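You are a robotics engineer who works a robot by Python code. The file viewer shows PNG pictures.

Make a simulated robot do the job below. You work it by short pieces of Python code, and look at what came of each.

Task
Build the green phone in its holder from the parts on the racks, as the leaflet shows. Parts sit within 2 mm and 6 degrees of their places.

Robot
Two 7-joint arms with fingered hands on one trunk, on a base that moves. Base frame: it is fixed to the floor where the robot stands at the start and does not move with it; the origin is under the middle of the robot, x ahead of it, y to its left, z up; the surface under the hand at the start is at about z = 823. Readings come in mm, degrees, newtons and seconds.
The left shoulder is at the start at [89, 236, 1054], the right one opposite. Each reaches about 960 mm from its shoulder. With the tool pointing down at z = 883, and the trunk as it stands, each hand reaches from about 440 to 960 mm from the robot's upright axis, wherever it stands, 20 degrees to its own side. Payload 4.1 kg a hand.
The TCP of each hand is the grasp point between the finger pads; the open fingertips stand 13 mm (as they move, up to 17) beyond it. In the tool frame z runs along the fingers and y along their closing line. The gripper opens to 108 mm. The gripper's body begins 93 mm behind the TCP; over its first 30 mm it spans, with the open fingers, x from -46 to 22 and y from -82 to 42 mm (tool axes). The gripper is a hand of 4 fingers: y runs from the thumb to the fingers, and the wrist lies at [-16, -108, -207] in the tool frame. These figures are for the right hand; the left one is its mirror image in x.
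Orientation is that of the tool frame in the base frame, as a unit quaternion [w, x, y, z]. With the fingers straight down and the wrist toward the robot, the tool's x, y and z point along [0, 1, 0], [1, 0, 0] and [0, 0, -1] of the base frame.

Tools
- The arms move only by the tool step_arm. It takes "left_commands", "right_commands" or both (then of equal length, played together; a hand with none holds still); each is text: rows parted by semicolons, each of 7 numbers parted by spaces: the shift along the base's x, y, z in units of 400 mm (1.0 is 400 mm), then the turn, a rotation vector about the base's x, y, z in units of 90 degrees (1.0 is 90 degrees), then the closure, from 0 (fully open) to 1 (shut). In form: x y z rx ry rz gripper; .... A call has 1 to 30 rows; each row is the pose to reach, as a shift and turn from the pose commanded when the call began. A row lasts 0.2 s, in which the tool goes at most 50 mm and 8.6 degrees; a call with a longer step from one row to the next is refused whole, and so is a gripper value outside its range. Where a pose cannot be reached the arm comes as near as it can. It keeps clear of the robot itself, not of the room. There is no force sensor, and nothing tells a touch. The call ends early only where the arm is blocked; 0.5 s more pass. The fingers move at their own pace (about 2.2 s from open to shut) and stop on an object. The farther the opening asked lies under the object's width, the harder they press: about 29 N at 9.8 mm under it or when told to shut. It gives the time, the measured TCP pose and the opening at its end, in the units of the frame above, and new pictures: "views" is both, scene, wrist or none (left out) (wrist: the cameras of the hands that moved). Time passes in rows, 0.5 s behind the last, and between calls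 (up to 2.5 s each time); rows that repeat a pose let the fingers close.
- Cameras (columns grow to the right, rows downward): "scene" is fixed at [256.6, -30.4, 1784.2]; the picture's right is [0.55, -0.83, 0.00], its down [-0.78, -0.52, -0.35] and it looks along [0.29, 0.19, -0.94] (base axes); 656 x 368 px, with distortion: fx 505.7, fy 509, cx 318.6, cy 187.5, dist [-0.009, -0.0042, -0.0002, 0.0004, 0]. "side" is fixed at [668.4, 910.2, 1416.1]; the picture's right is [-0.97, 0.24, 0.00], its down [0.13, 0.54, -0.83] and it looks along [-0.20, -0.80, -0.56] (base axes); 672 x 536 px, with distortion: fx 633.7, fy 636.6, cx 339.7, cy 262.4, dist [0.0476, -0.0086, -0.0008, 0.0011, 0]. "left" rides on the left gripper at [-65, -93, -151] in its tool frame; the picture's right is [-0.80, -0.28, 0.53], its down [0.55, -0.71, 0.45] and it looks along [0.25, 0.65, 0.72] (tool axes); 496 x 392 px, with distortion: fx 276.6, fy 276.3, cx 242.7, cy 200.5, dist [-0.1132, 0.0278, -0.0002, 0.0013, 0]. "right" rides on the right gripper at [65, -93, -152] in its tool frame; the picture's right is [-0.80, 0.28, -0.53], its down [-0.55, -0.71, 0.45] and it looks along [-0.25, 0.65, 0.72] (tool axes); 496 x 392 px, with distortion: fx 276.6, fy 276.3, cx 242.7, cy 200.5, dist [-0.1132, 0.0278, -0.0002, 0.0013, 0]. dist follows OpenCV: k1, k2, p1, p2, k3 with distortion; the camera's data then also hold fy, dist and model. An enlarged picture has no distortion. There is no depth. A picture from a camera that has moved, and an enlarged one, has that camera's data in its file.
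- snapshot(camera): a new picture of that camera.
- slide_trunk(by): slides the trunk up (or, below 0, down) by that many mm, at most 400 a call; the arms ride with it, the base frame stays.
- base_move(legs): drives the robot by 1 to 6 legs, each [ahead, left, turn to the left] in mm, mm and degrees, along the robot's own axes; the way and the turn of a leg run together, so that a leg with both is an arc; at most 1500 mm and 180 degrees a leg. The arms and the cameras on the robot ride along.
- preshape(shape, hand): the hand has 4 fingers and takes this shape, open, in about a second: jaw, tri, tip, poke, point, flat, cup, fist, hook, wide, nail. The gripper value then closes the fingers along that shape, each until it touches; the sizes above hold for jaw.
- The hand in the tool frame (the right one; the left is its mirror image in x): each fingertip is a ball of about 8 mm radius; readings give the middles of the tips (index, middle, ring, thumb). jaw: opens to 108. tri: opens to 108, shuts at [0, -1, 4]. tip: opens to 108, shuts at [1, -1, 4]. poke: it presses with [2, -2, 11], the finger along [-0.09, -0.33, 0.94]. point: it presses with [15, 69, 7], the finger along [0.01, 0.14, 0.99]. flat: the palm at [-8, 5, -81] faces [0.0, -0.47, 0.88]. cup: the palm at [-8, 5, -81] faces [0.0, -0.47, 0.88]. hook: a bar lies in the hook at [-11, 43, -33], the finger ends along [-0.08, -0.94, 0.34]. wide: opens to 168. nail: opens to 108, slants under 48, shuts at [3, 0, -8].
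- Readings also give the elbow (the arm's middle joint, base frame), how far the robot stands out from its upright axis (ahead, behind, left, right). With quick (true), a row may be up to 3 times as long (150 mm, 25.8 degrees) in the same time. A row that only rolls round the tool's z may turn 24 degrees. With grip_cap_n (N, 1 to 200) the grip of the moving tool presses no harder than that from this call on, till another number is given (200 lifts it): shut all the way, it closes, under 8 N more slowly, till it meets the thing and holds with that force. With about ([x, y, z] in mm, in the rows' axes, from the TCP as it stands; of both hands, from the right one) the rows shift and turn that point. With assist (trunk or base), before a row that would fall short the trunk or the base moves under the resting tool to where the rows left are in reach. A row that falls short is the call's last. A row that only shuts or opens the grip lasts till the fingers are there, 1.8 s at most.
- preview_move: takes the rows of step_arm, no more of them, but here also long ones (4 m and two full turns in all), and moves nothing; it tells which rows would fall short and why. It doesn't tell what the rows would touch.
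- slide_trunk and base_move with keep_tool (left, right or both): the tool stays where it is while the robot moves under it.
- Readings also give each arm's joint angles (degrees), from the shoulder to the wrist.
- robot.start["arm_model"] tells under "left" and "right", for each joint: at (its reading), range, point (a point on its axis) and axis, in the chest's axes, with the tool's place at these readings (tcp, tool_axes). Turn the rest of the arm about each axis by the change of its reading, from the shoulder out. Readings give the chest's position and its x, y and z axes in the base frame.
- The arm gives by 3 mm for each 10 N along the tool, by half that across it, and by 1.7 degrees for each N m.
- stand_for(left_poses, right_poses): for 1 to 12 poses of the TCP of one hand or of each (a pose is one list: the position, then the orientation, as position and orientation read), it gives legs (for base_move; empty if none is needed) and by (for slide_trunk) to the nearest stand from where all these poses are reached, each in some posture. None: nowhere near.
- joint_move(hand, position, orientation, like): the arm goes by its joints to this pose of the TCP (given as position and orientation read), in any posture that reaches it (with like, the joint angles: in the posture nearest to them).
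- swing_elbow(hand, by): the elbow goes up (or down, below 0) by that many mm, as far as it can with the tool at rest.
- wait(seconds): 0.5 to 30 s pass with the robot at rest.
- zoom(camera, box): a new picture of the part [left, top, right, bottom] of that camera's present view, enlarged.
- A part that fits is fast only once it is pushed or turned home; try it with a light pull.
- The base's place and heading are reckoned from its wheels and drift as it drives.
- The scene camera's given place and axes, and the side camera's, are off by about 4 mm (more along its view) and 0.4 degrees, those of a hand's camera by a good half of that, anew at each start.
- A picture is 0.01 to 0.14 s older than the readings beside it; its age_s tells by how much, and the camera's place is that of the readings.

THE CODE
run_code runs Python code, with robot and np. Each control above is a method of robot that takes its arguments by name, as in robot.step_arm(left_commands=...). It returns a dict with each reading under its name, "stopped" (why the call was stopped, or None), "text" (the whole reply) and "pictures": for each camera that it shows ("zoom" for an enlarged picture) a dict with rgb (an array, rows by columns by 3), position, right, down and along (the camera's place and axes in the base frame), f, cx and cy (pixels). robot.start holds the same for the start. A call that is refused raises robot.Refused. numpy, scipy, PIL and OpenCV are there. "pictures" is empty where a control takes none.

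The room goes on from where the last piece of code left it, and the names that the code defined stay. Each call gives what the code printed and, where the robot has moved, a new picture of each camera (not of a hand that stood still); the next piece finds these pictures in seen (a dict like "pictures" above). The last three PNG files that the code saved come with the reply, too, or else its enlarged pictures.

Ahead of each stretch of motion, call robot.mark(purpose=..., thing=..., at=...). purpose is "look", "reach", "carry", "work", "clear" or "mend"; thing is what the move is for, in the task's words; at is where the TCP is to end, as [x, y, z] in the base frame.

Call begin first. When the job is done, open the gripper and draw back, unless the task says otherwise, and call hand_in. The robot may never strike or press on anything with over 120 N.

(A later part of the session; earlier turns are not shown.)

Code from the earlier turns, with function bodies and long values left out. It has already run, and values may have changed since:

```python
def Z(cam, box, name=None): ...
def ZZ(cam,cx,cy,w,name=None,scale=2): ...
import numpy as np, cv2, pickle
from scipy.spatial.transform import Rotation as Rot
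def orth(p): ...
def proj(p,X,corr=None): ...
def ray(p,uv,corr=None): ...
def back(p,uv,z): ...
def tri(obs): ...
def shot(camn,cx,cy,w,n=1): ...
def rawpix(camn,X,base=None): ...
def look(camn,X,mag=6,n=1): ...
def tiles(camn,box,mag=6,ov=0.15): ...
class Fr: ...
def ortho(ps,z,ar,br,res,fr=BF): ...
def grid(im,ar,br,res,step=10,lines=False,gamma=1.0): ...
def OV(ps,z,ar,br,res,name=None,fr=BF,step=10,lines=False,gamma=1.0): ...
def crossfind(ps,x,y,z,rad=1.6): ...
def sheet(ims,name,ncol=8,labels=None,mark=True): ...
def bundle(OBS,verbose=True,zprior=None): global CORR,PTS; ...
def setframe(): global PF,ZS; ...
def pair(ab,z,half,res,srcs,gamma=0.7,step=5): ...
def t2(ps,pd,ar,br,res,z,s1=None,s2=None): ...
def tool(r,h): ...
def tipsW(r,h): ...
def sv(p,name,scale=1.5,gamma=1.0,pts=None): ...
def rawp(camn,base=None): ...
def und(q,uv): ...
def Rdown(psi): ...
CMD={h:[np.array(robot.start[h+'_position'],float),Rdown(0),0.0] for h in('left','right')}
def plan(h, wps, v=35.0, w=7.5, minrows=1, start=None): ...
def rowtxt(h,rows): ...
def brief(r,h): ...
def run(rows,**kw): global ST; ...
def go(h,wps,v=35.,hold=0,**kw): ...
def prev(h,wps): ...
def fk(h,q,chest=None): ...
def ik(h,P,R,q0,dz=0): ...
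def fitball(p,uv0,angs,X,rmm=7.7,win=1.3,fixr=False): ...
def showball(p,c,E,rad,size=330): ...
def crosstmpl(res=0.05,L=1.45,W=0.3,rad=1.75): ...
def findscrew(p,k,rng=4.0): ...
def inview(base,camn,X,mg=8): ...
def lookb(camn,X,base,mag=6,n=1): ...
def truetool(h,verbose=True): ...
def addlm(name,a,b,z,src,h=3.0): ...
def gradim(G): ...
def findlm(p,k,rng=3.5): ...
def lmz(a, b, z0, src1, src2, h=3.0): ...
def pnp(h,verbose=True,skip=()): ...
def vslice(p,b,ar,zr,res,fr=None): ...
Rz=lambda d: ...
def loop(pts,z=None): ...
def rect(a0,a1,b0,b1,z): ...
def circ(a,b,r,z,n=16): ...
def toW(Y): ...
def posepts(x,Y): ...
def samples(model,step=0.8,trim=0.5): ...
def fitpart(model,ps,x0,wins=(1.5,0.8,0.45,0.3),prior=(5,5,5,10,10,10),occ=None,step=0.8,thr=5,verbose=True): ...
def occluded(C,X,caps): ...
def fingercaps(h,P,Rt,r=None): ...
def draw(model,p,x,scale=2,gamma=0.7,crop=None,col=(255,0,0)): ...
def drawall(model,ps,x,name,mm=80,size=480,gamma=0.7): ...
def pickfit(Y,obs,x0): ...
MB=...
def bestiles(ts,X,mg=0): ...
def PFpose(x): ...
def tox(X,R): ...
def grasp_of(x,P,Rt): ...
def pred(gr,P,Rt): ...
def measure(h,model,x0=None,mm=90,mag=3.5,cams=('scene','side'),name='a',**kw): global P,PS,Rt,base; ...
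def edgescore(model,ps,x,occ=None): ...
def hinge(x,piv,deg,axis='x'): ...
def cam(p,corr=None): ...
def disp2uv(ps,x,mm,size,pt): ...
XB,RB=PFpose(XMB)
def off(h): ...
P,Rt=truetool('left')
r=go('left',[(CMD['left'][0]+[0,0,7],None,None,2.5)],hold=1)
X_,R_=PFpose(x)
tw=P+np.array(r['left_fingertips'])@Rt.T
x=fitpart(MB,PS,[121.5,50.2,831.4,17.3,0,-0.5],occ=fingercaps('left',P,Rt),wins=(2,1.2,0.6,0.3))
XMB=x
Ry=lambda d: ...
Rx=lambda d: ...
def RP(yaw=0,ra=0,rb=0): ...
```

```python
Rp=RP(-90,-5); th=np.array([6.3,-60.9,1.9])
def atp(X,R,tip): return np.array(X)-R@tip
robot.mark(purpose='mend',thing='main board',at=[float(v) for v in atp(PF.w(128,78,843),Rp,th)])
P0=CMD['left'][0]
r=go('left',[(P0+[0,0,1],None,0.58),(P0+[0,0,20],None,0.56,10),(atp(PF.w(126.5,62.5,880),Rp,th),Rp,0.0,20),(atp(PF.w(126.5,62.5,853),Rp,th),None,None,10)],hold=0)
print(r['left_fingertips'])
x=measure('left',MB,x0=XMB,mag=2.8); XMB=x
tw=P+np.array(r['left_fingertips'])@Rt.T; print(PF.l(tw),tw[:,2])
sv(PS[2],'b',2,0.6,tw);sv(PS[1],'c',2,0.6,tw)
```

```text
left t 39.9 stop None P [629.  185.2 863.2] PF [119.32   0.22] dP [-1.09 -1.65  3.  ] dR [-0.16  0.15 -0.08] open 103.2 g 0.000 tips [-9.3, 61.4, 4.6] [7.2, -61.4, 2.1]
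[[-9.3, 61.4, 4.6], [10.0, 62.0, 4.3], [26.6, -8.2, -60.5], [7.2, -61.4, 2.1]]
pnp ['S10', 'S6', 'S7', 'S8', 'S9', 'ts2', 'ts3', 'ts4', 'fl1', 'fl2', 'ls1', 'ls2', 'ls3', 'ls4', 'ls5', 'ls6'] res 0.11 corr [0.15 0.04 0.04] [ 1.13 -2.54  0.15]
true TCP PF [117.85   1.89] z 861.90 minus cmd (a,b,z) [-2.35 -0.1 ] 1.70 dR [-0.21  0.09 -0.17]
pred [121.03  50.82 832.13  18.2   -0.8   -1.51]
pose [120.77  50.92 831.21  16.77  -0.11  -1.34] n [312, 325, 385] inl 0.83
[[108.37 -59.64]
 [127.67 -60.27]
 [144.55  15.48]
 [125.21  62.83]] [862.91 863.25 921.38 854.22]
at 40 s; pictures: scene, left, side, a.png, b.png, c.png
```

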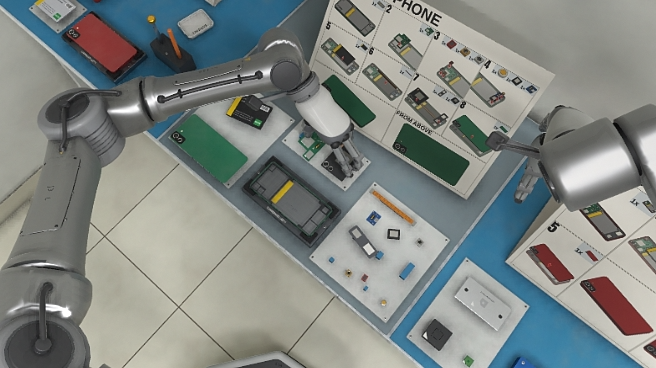

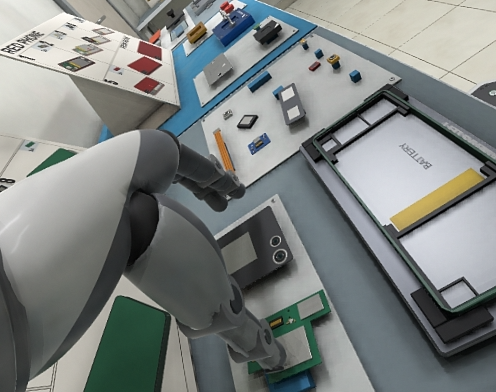

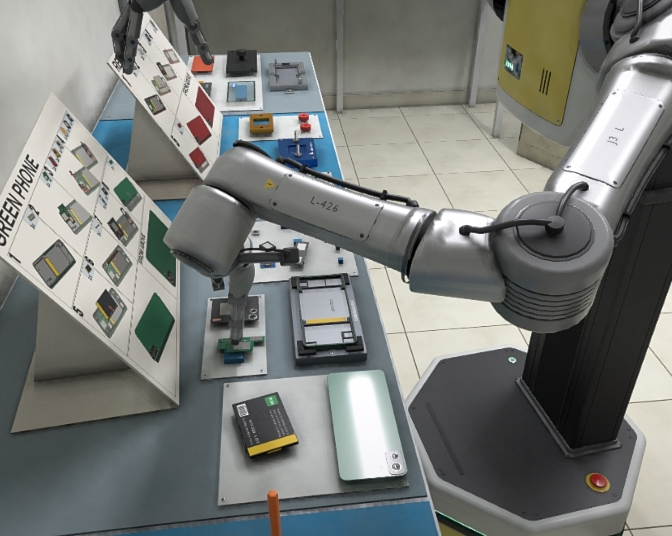

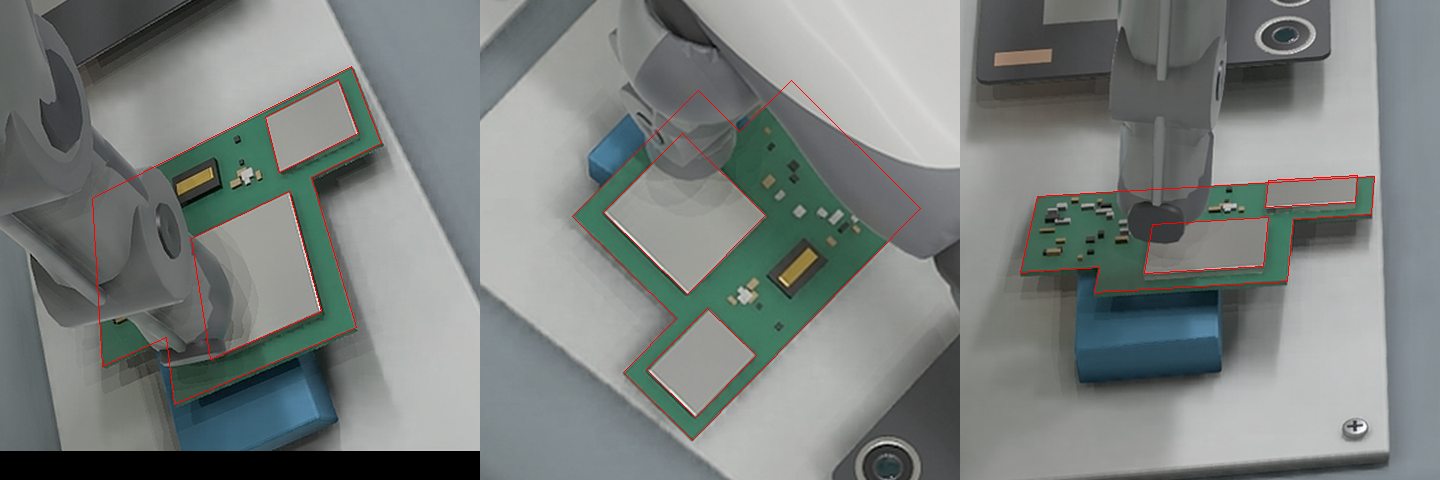

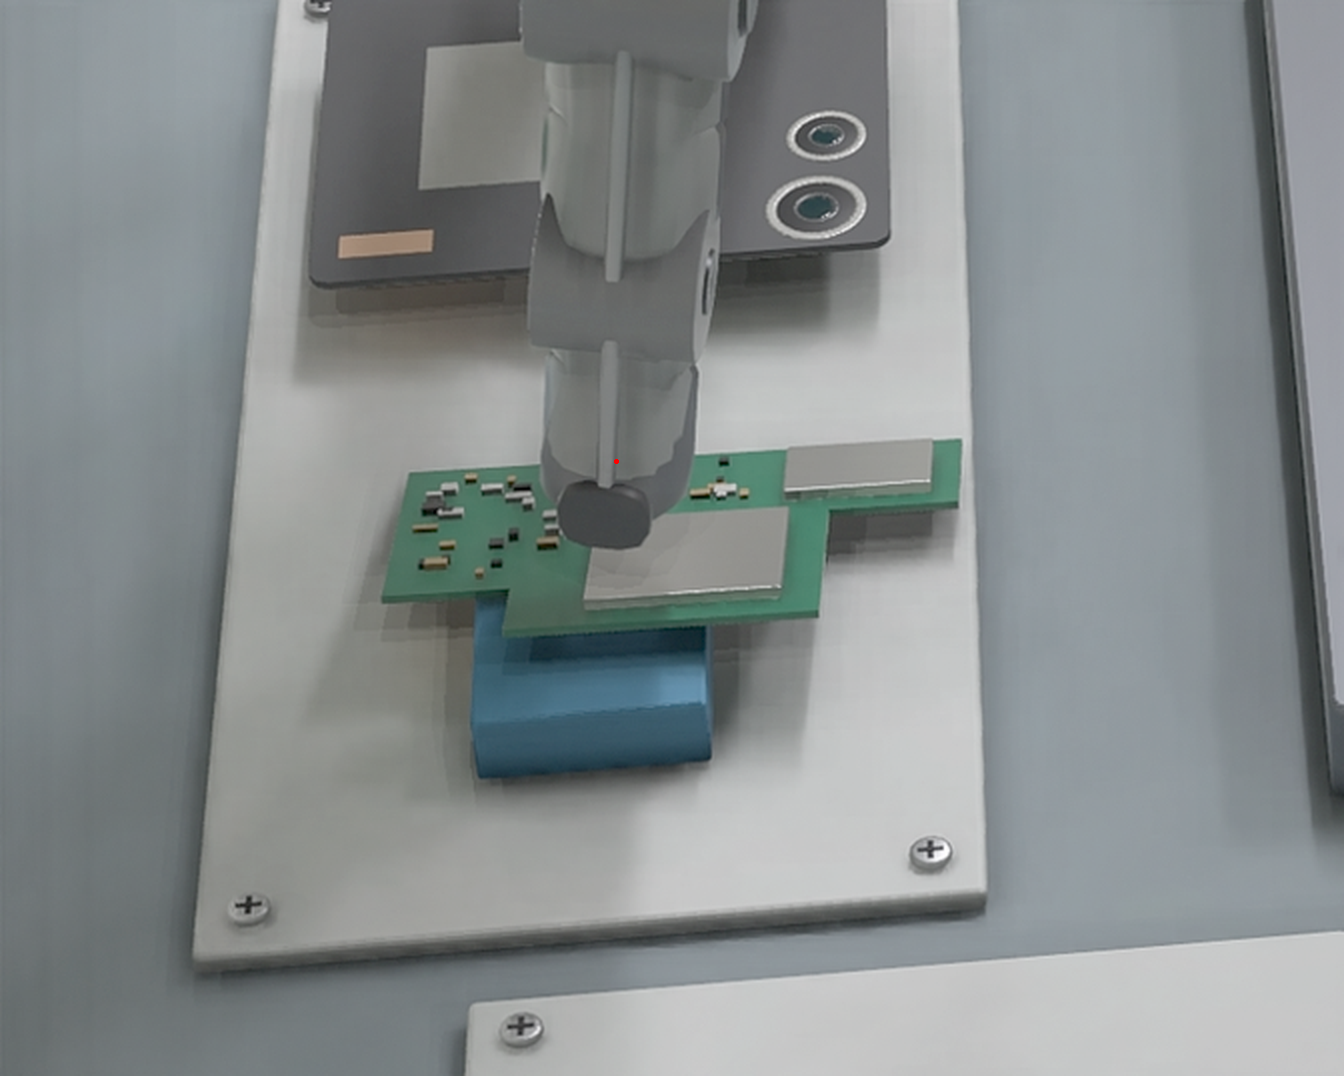

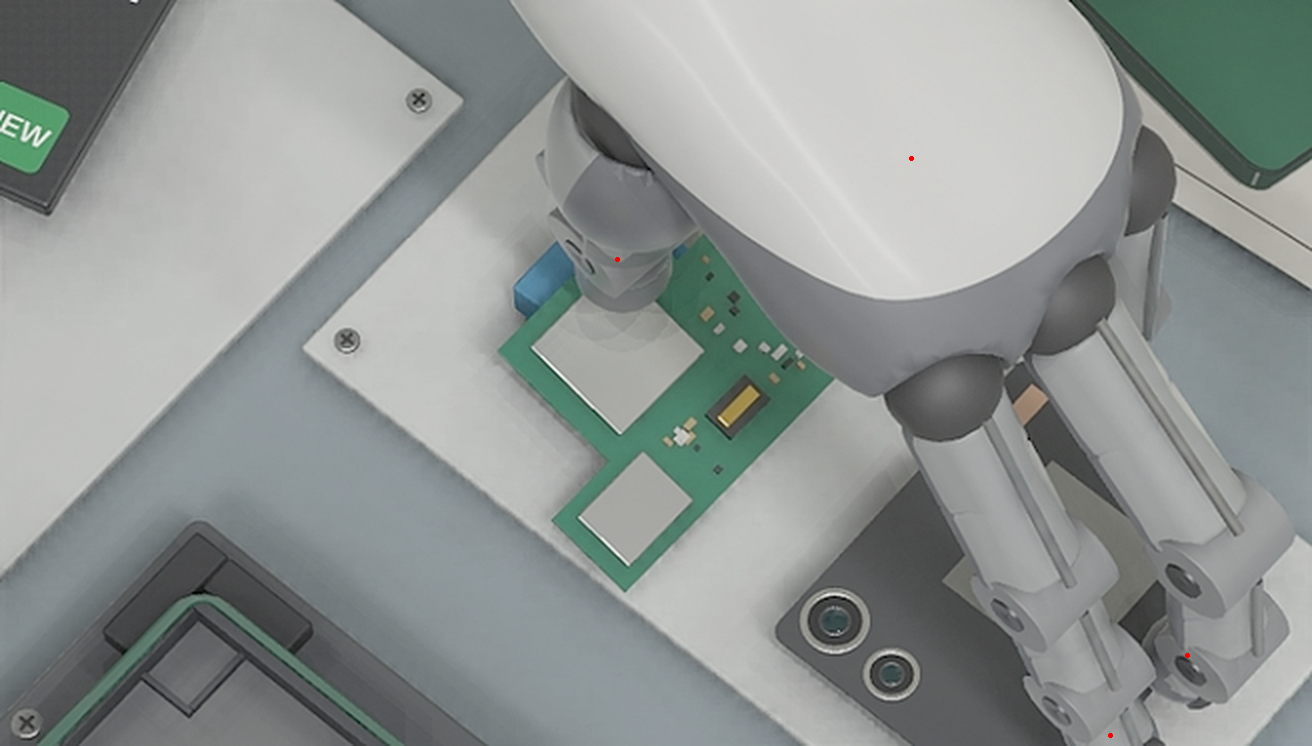

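```python
def dv(a=0,b=0,z=0): return Rz(PF.ang)@np.array([a,b,z],float)
P0=CMD['left'][0]
r=go('left',[(P0+dv(0,0,-6),None,None,3),(P0+dv(0,0,-10),None,None,1.4)],hold=1)
base=pnp('left');P,Rt=truetool('left'); caps=fingercaps('left',P,Rt)
PS=[lookb('left',PFpose(XMB)[0],base,mag=2.8,n=2)]+[look(c,PFpose(XMB)[0],n=2) for c in('scene','side')]
c=[(edgescore(MB,PS,hinge(XMB,np.array([0,7,0]),-d)+[0,db,0,0,0,0],caps),d,db) for d in np.arange(0,18,1) for db in(-2,-1,0,1,2)]
_,d,db=max(c); x=fitpart(MB,PS,hinge(XMB,np.array([0,7,0]),-d)+[0,db,0,0,0,0],occ=caps); drawall(MB,PS,x,'a',90); XMB=x
X_,R_=PFpose(x); tw=P+np.array(r['left_fingertips'])@Rt.T; print(PF.l(tw[3]),tw[3,2],(tw[3]-X_)@R_)
```

```text
left t 41.2 stop None P [629.3 185.9 851.7] PF [119.53   0.95] dP [-0.79 -0.95  1.5 ] dR [-0.17  0.03 -0.19] open 103.2 g 0.000 tips [-9.3, 61.4, 4.6] [7.2, -61.4, 2.1]
pnp ['S10', 'S6', 'S8', 'S9', 'ts3', 'ts4', 'fl1', 'fl2', 'ls1', 'ls2', 'ls3', 'ls4', 'ls5', 'ls6'] res 0.09 corr [ 0.12  0.1  -0.08] [ 2.66 -1.96  0.63]
true TCP PF [117.85   2.  ] z 851.41 minus cmd (a,b,z) [-2.35  0.01] 1.21 dR [-0.09 -0.02 -0.13]
pose [120.71  50.85 833.52   0.03  -0.19  -1.11] n [301, 305, 357] inl 0.77
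[125.18  62.96] 843.8759163889854 [ 4.27 12.2  10.33]
at 41 s; pictures: scene, left, side, a.png
```

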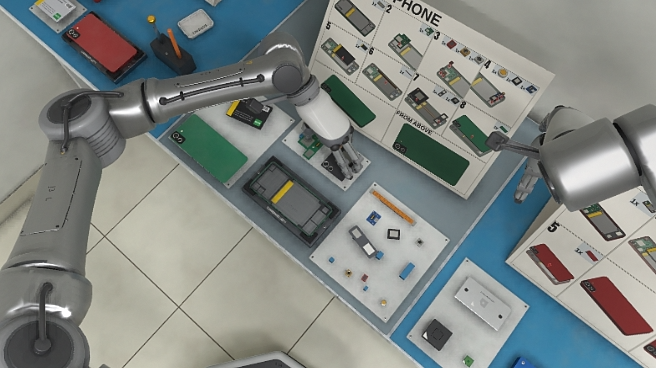

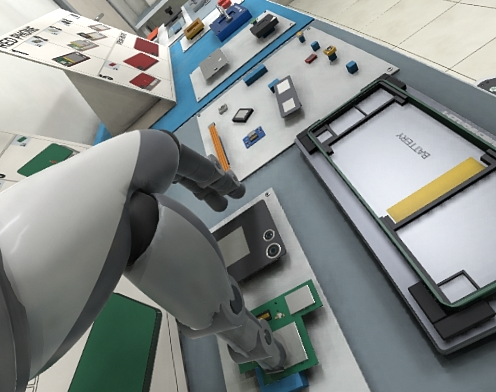

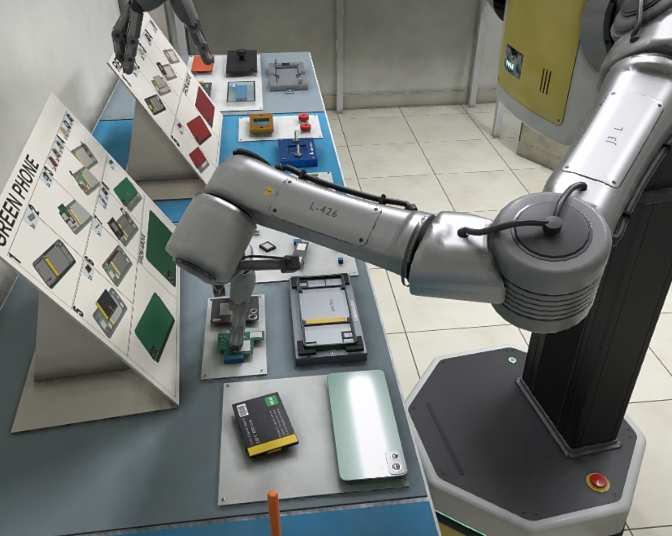

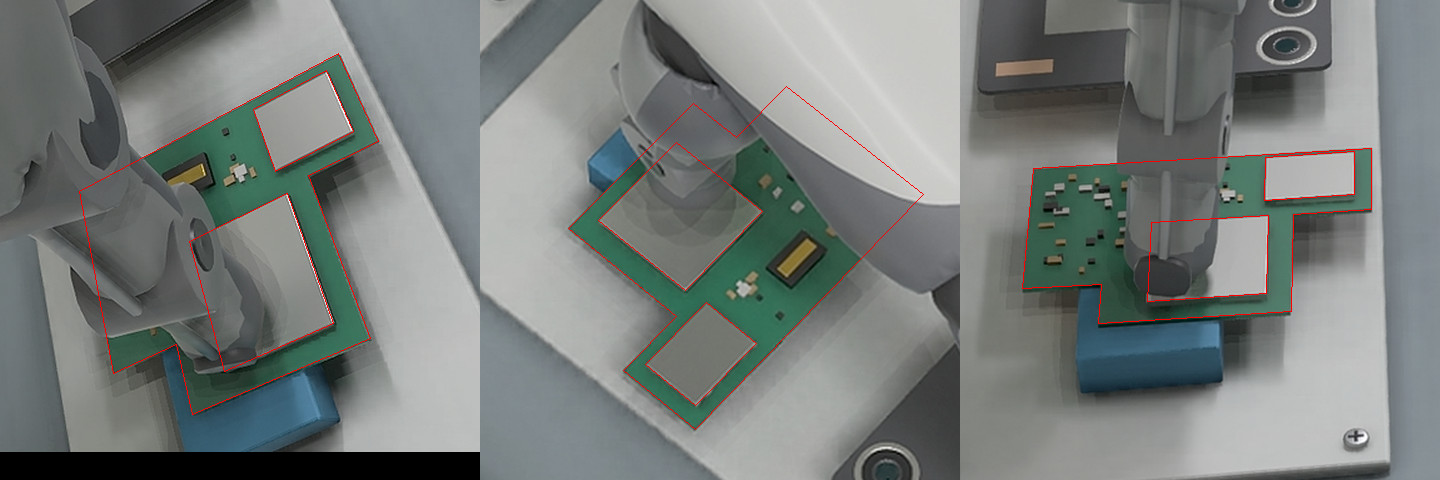

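```python
P0=CMD['left'][0]
r=go('left',[(P0+dv(0,0,-0.6),None,None),(P0+dv(4,15.5,-0.6),None,None,3)],hold=0)
base=pnp('left');P,Rt=truetool('left'); caps=fingercaps('left',P,Rt)
X0=PFpose(XMB+[2,10,0,0,0,0])[0]
PS=[lookb('left',X0,base,mag=2.8,n=2)]+[look(c,X0,n=2) for c in('scene','side')]
c=[(edgescore(MB,PS,XMB+[da,db,0,0,0,dy],caps),da,db,dy) for da in np.arange(-1,6,1) for db in np.arange(0,18,1) for dy in(-6,-3,0,3,6)]
_,da,db,dy=max(c); x=fitpart(MB,PS,XMB+[da,db,0,0,0,dy],occ=caps); drawall(MB,PS,x,'a',90); XMB=x
X_,R_=PFpose(x); tw=P+np.array(r['left_fingertips'])@Rt.T; print(PF.l(tw[3]),tw[3,2],(tw[3]-X_)@R_)
```

```text
left t 43.3 stop None P [635.9 201.2 851.2] PF [124.14  16.96] dP [-0.12 -0.52  1.6 ] dR [0.18 0.02 0.04] open 106.4 g 0.000 tips [-9.3, 61.4, 4.6] [7.2, -61.4, 2.1]
pnp ['S10', 'S4', 'S6', 'S9', 'ts2', 'ts3', 'ts4', 'fl1', 'fl2', 'ls1', 'ls2', 'ls3', 'ls4', 'ls5', 'ls6'] res 0.10 corr [ 0.14  0.17 -0.05] [ 0.82 -1.94  0.21]
true TCP PF [122.23  17.53] z 850.33 minus cmd (a,b,z) [-1.97  0.03] 0.73 dR [ 0.11 -0.07 -0.1 ]
pose [124.96  66.53 833.56   0.11  -0.17  -0.63] n [284, 302, 352] inl 0.77
[129.55  78.51] 843.0247718395628 [ 4.49 12.05  9.43]
at 43 s; pictures: scene, left, side, a.png
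```

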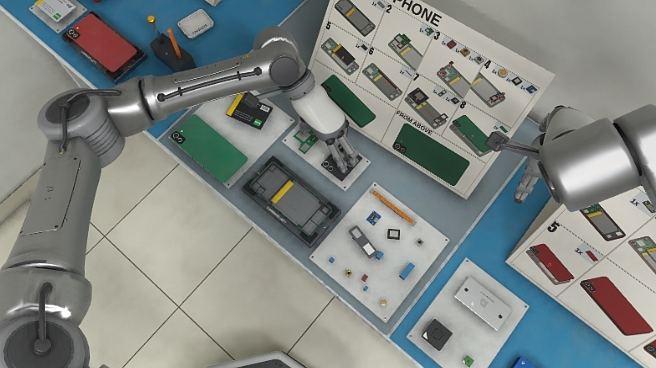

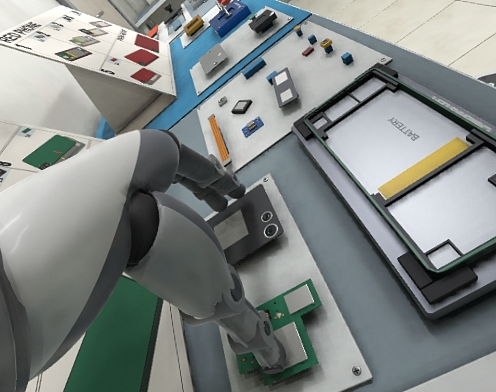

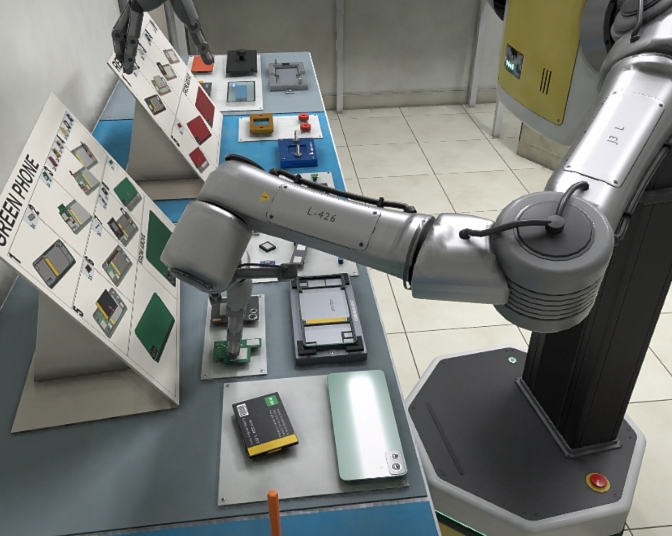

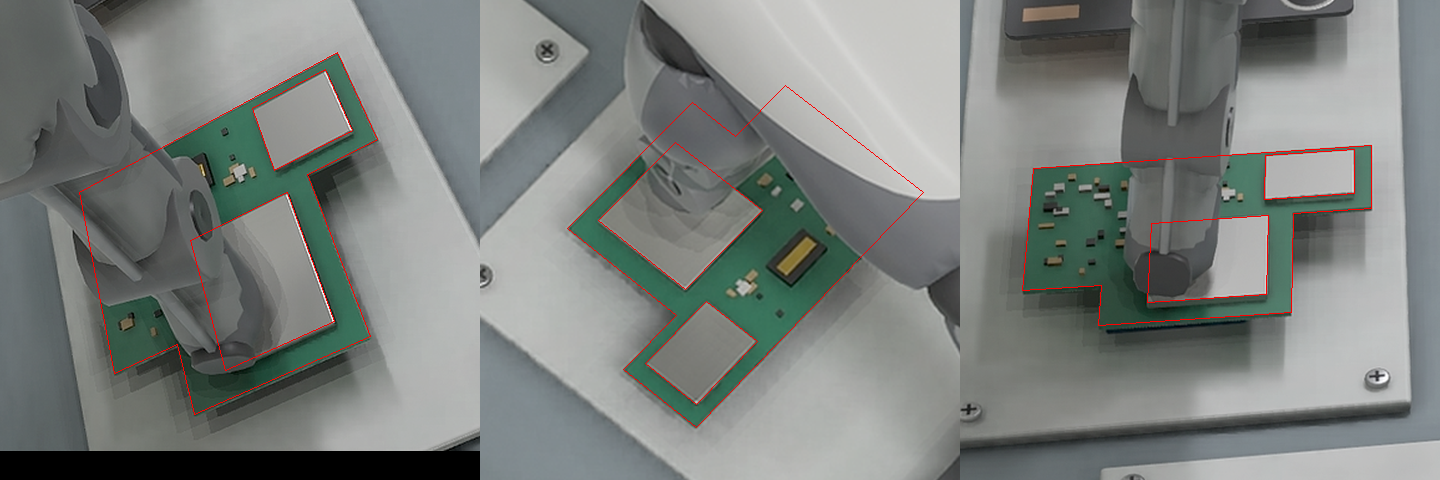

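```python
XB,RB=PFpose(XMB*[1,1,1,0,0,1]); Rg=RB@Rdown(-90); Tg=XB+RB@[2,1.2,7.4]
robot.mark(purpose='reach',thing='main board',at=[float(v) for v in Tg])
o=dv(-2.2,0,1.2); P0=CMD['left'][0]
r=go('left',[(P0+[0,0,10],None,None,5),(Tg-o+[0,0,19],Rg,0.46,9),(Tg-o+[0,0,6],None,None,7),(Tg-o,None,None,3)],hold=0)
x=measure('left',MB,x0=XMB,mag=2.8); XMB=x
X_,R_=PFpose(x); tw=P+np.array(r['left_fingertips'])@Rt.T; print((P-X_)@R_,'\n',(tw-X_)@R_)
```

```text
left t 46.2 stop None P [645.  250.2 842. ] PF [126.97  66.72] dP [-2.31 -0.7   2.24] dR [ 0.02  0.34 -0.01] open 57.8 g 0.460 tips [-9.3, 36.1, 3.7] [3.8, -36.3, 2.7]
pnp ['H1', 'S1', 'S4', 'S6', 'S7', 'S8', 'S9', 'ts5', 'bt2', 'bt3', 'fl1', 'fl2', 'ls1', 'ls2', 'ls3', 'ls4', 'ls5', 'ls6'] res 0.17 corr [ 0.12  0.   -0.05] [ 0.67 -1.68 -0.74]
true TCP PF [127.11  68.33] z 841.59 minus cmd (a,b,z) [-2.06  0.62] 1.84 dR [-0.14  0.13  0.01]
pred [124.96  66.53 833.56   0.11  -0.17  -0.63]
pose [124.99  66.93 833.71   0.08  -0.16  -0.51] n [350, 325, 300] inl 0.89
[2.13 1.43 7.87] 
 [[ -7.26 -34.67   4.37]
 [ 11.33 -35.41   4.18]
 [ 28.92   9.71  66.21]
 [  5.98  37.71   5.01]]
at 46 s; pictures: scene, left, side, a.png
```

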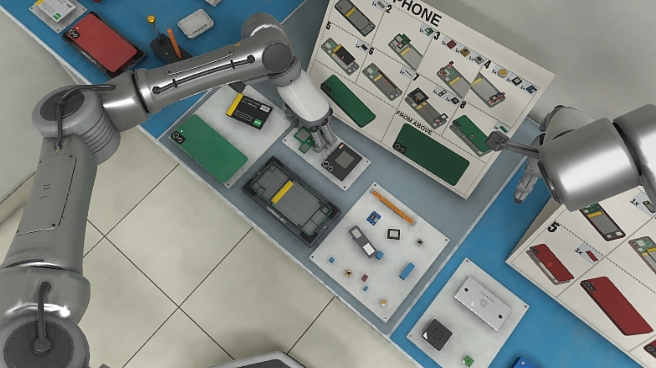

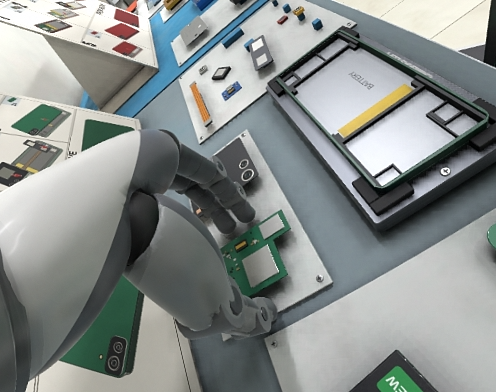

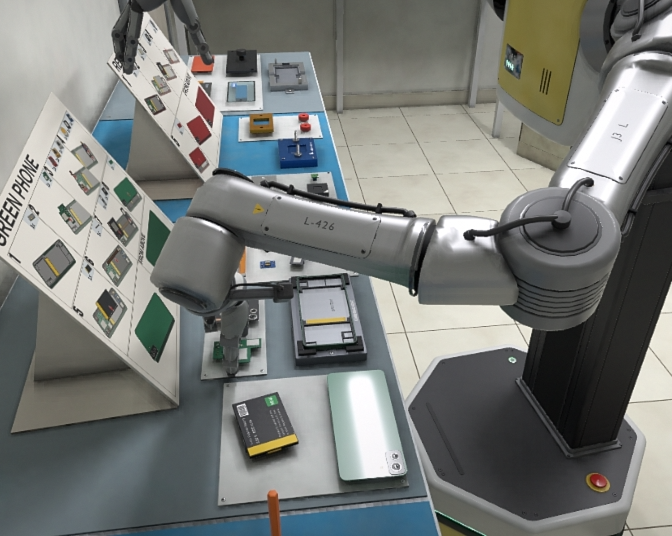

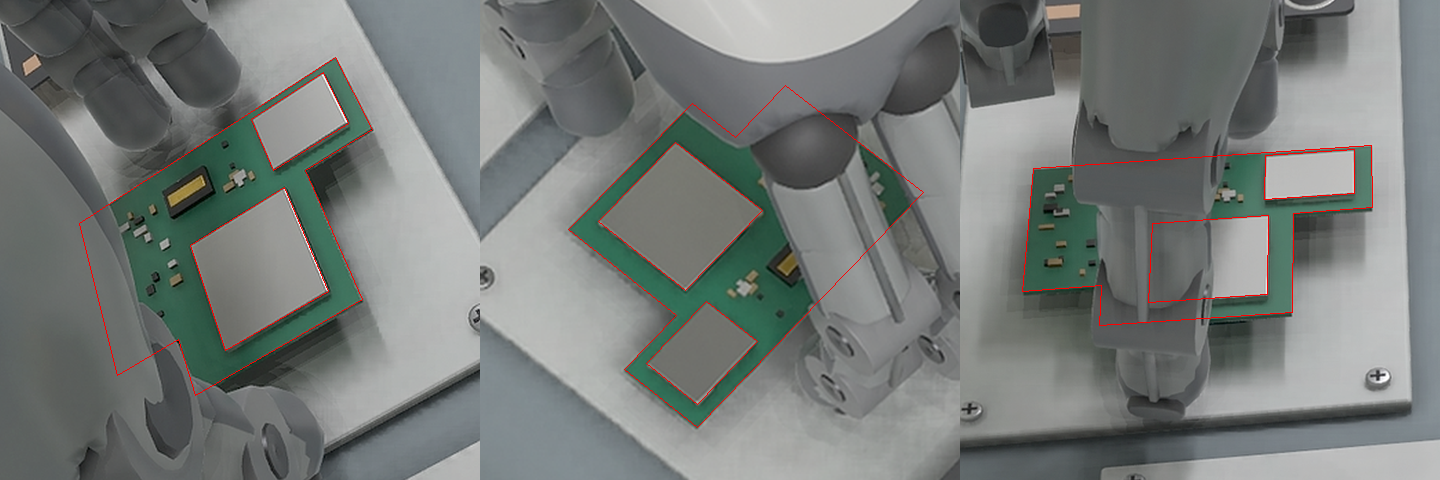

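```python
P0=CMD['left'][0]
r=go('left',[(P0+dv(0,0,-1.0),None,None),(None,None,0.50),(None,None,0.54),(None,None,0.58),(None,None,0.63),(None,None,0.70)],hold=2,grip_cap_n=5)
x=measure('left',MB,x0=XMB,mag=2.8); GR=grasp_of(x,P,Rt)
X_,R_=PFpose(x); tw=P+np.array(r['left_fingertips'])@Rt.T; print((P-X_)@R_,'\n',(tw-X_)@R_)
robot.mark(purpose='carry',thing='main board',at=[float(v) for v in PF.w(2,56,856)])
r=go('left',[(P0+dv(0,0,2),None,None,3),(P0+dv(0,0,10),None,None,4)])
x=measure('left',MB,mag=2.8,name='b')
X_,R_=PFpose(x); tw=P+np.array(r['left_fingertips'])@Rt.T; print((P-X_)@R_,'\n',(tw-X_)@R_)
```

```text
left t 48.0 stop None P [646.6 250.  841.6] PF [128.58  66.73] dP [-0.71 -0.9   2.84] dR [ 0.02  0.23 -0.01] open 42.7 g 0.700 tips [-9.3, 28.2, 3.9] [1.5, -28.4, 3.6]
pnp ['H1', 'S1', 'S3', 'S4', 'S6', 'S7', 'S9', 'ts5', 'bt2', 'bt3', 'fl1', 'fl2'] res 0.17 corr [ 0.04  0.14 -0.1 ] [ 0.52 -2.46 -0.24]
true TCP PF [127.33  67.52] z 840.11 minus cmd (a,b,z) [-1.83 -0.19] 1.35 dR [-0.16  0.11 -0.  ]
pred [124.99  66.93 833.71   0.08  -0.16  -0.51]
pose [124.65  66.   833.61   0.21  -0.14  -2.01] n [291, 320, 303] inl 0.86
[2.65 1.63 6.49] 
 [[ -5.99 -26.81   2.81]
 [ 11.96 -28.88   2.36]
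 [ 30.44   9.34  73.33]
 [  3.45  30.04   2.69]]
left t 49.1 stop None P [646.  250.7 852.1] PF [127.9   67.34] dP [-1.31 -0.2   2.34] dR [-0.1   0.24 -0.01] open 42.5 g 0.700 tips [-9.3, 28.2, 3.9] [1.5, -28.4, 3.6]
pnp ['H1', 'S1', 'S3', 'S4', 'S6', 'S7', 'S9', 'bt2', 'bt3', 'fl1', 'fl2', 'ls1', 'ls2', 'ls3', 'ls4', 'ls5', 'ls6'] res 0.16 corr [ 0.1   0.1  -0.04] [ 1.17 -2.13  0.24]
true TCP PF [126.85  67.91] z 850.90 minus cmd (a,b,z) [-2.32  0.2 ] 1.14 dR [-0.15  0.08 -0.01]
pred [124.17  66.39 844.39   0.22  -0.17  -2.01]
pose [124.17  66.83 844.22  -0.6   -0.9   -2.07] n [300, 319, 296] inl 0.87
[2.74 1.11 6.65] 
 [[ -5.91 -27.29   2.67]
 [ 12.04 -29.33   1.96]
 [ 31.24   7.36  76.03]
 [  3.47  29.56   3.25]]
at 49 s; pictures: scene, left, side, a.png, b.png
```

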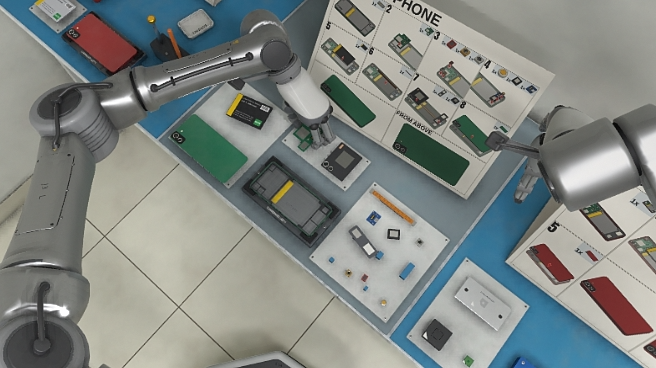

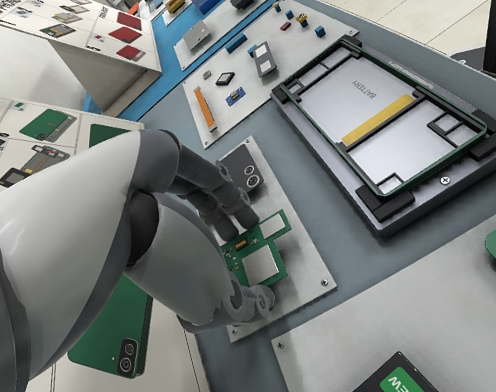

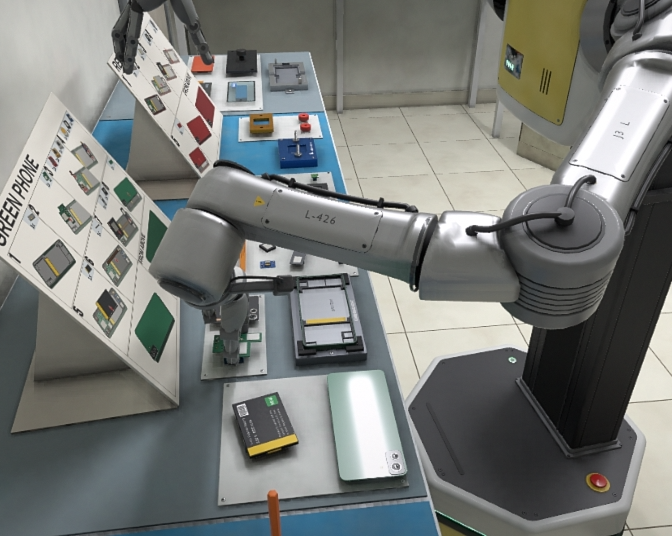

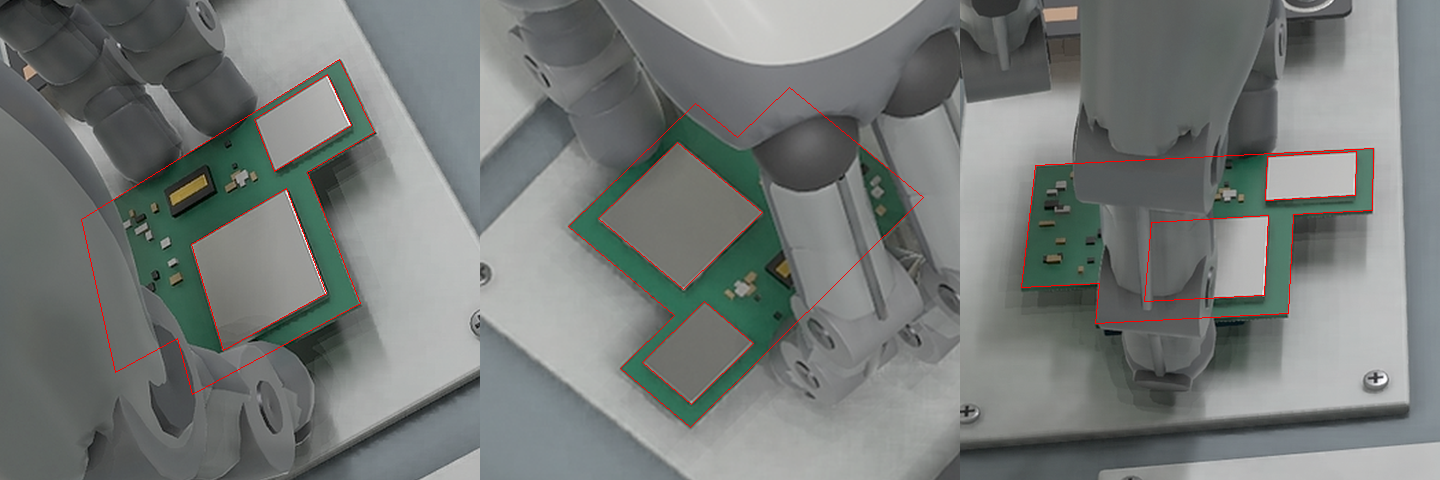

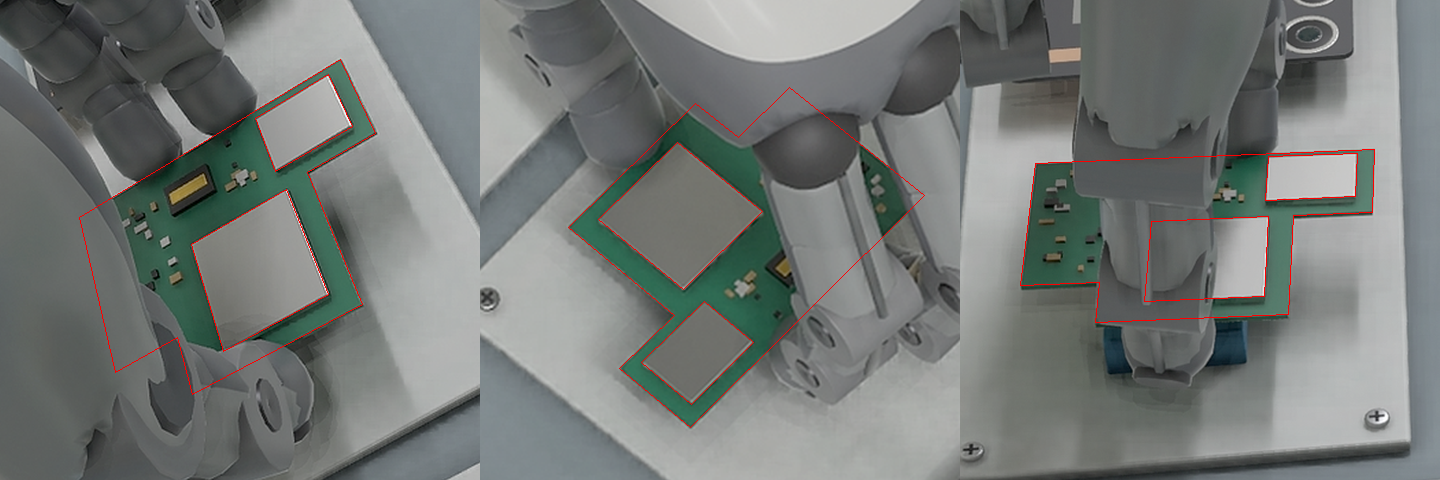

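```python
GR=grasp_of(x,P,Rt)
def cmd_for(h,xt,gr=None):
    # commanded pose that brings the held part to xt, from the present true-minus-commanded offset
    gr=gr or GR; X,R=PFpose(np.array(xt,float)); Rn=R@gr[1].T; Pn=X-Rn@gr[0]
    return Pn-(P-CMD[h][0]), Rn@Rt.T@CMD[h][1]
Pn,Rn=cmd_for('left',[0,55,854,3.0,0,0]); P0=CMD['left'][0]
r=go('left',[(P0+dv(-8,0,14),None,None,9),(Pn+dv(18,1.5,14),Rn,None,20),(Pn+dv(4,0,7),None,None,9),(Pn,None,None,4)],hold=1,grip_cap_n=2.5)
x=measure('left',MB,mag=2.8); GR=grasp_of(x,P,Rt)
X_,R_=PFpose(x); tw=P+np.array(r['left_fingertips'])@Rt.T; print((P-X_)@R_,'\n',(tw-X_)@R_); print(PF.l(tw),tw[:,2])
```

```text
left t 51.9 stop None P [520.2 253.6 860.3] PF [ 2.74 54.3 ] dP [-2.46 -0.96  0.74] dR [-0.34 -0.03  0.07] open 42.1 g 0.700 tips [-8.7, 29.3, 5.1] [2.1, -29.6, 2.7]
pnp ['H1', 'S10', 'S2', 'S4', 'S8', 'S9', 'ts5', 'tx1', 'tx2', 'tx3', 'fl1', 'fl2', 'ls1', 'ls2', 'ls3', 'ls4', 'ls5', 'ls6'] res 0.24 corr [ 0.1   0.06 -0.05] [ 0.37 -2.24  0.08]
true TCP PF [ 3.1  54.93] z 860.61 minus cmd (a,b,z) [-1.96 -0.63] 1.05 dR [-0.34  0.02  0.03]
pred [  0.37  54.15 853.91   2.82  -0.07   0.03]
pose [  0.66  54.19 853.38   3.29   0.89   0.01] n [312, 272, 283] inl 0.85
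[2.33 1.15 7.21] 
 [[ -5.59 -28.37   2.12]
 [ 11.74 -29.32   2.93]
 [ 29.17   7.58  73.01]
 [  3.65  30.79   4.5 ]]
[[-4.92 25.75]
 [12.42 24.76]
 [30.95 57.58]
 [ 4.4  84.68]] [853.96 854.44 926.25 859.58]
at 52 s; pictures: scene, left, side, a.png
```

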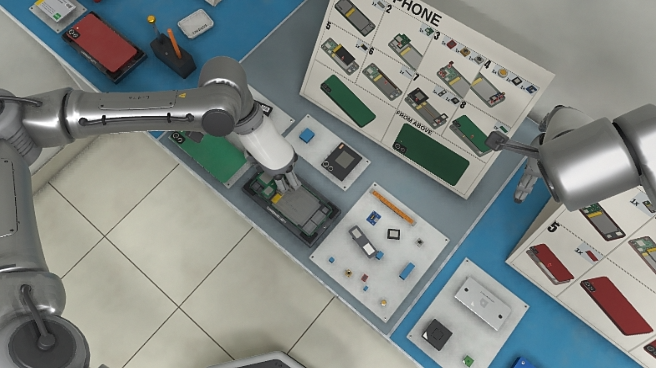

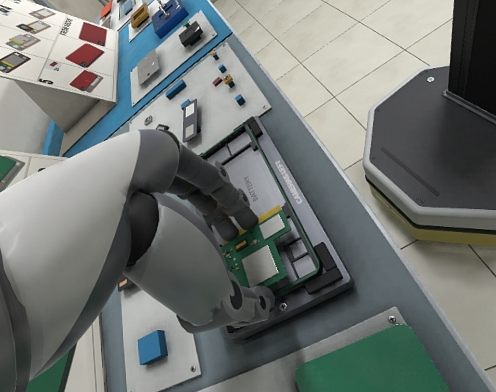

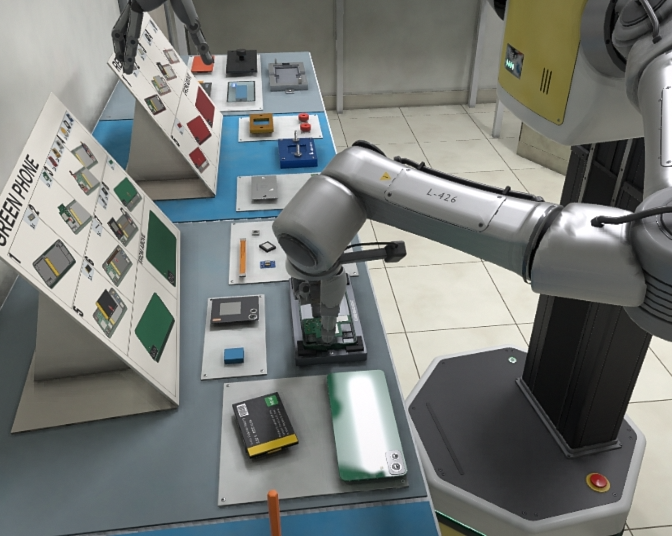

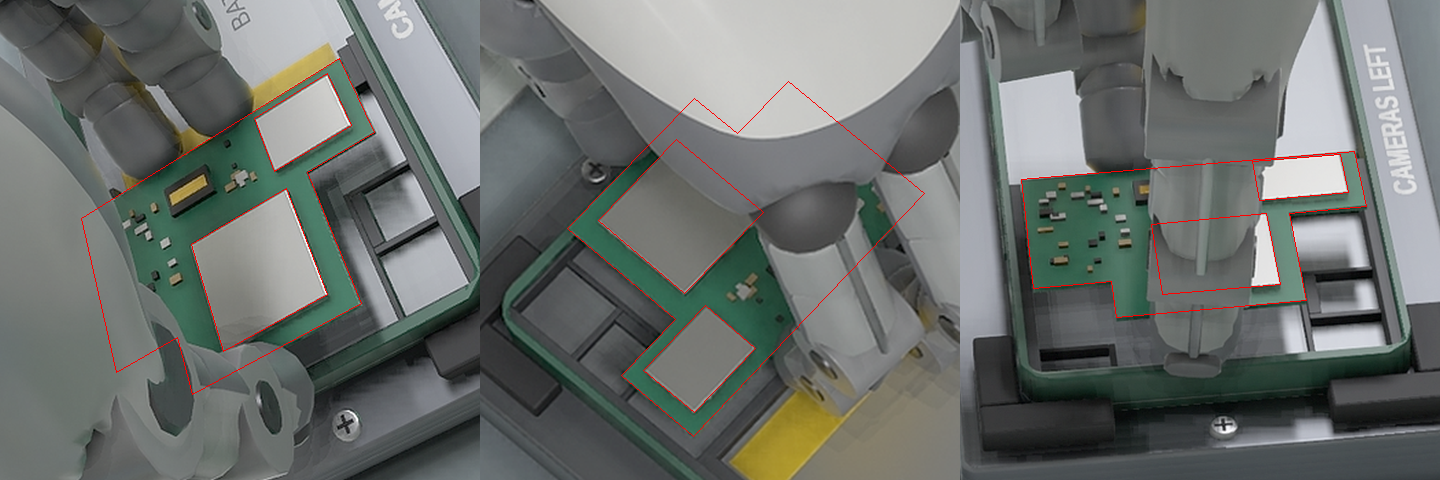

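```python
Pn,Rn=cmd_for('left',[0,55.05,848.8,2.6,0,0])
r=go('left',[(Pn,Rn,None,2.5)],hold=0)
x=measure('left',MB,mag=2.8); GR=grasp_of(x,P,Rt)
tw=P+np.array(r['left_fingertips'])@Rt.T; print(PF.l(tw),tw[:,2])
```

```text
left t 52.7 stop None P [520.4 255.7 856.8] PF [ 2.67 56.4 ] dP [-1.62  0.11  1.8 ] dR [-0.15  0.1   0.05] open 42.1 g 0.700 tips [-8.7, 29.3, 5.1] [2.1, -29.6, 2.7]
pnp ['H1', 'S10', 'S4', 'S8', 'S9', 'tx1', 'tx2', 'tx3', 'fl1', 'fl2', 'ls1', 'ls2', 'ls3', 'ls4', 'ls5', 'ls6'] res 0.09 corr [ 0.33  0.06 -0.09] [ 0.54 -2.93  0.17]
true TCP PF [ 1.9  56.57] z 856.41 minus cmd (a,b,z) [-2.39  0.07] 1.41 dR [ 0.13  0.13 -0.04]
pred [ -0.46  55.81 849.15   3.05   0.17  -0.06]
pose [ -0.36  55.79 849.12   3.05  -0.03   0.01] n [313, 265, 270] inl 0.83
[[-6.08 27.37]
 [11.25 26.37]
 [28.93 59.47]
 [ 3.25 86.32]] [849.78 850.48 922.38 855.28]
at 53 s; pictures: scene, left, side, a.png
```

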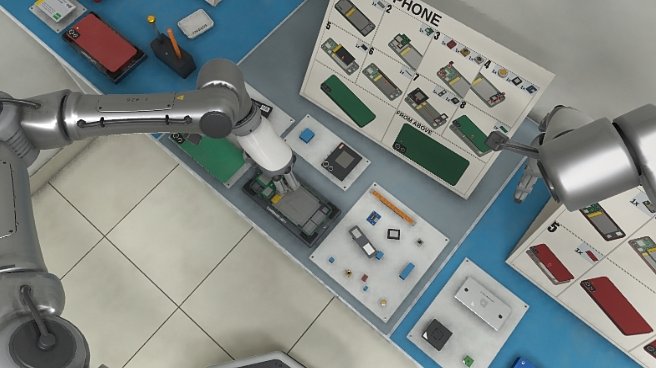

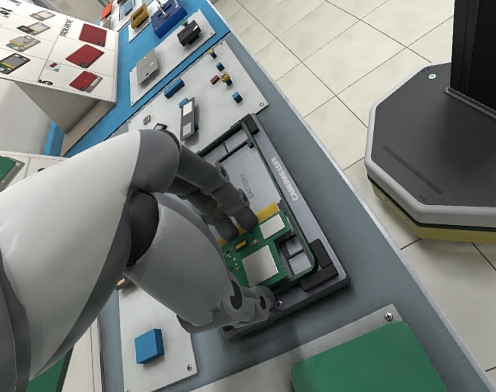

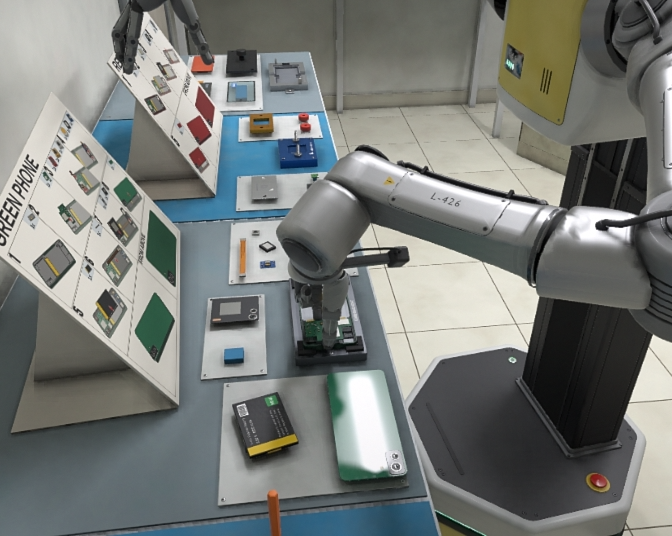

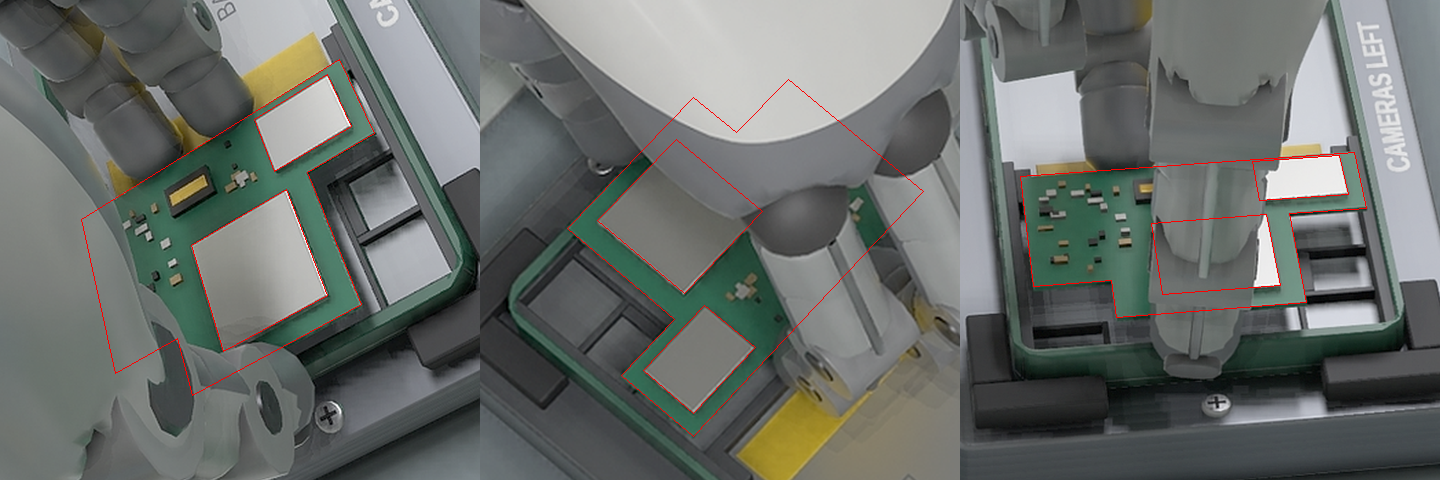

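```python
r=go('left',[(CMD['left'][0]+dv(0.35,-0.7,0),None,None)],hold=0)
x=measure('left',MB,mag=2.8); GR=grasp_of(x,P,Rt)
```

```text
left t 53.0 stop None P [520.4 255.6 856.8] PF [ 2.69 56.31] dP [-1.88  0.75  1.8 ] dR [-0.15  0.1   0.05] open 42.1 g 0.700 tips [-8.7, 29.3, 5.1] [2.1, -29.6, 2.7]
pnp ['H1', 'S10', 'S2', 'S4', 'S8', 'S9', 'tx1', 'tx2', 'tx3', 'fl1', 'fl2', 'ls1', 'ls2', 'ls3', 'ls4', 'ls5', 'ls6'] res 0.21 corr [0.12 0.19 0.01] [ 0.71 -2.07  0.66]
true TCP PF [ 2.31 56.18] z 855.94 minus cmd (a,b,z) [-2.33  0.38] 0.93 dR [-0.13  0.2  -0.01]
pred [  0.05  55.37 848.65   2.79   0.     0.05]
pose [  0.    55.43 848.76   2.8    0.13   0.05] n [314, 262, 271] inl 0.80
at 53 s; pictures: scene, side, a.png
```

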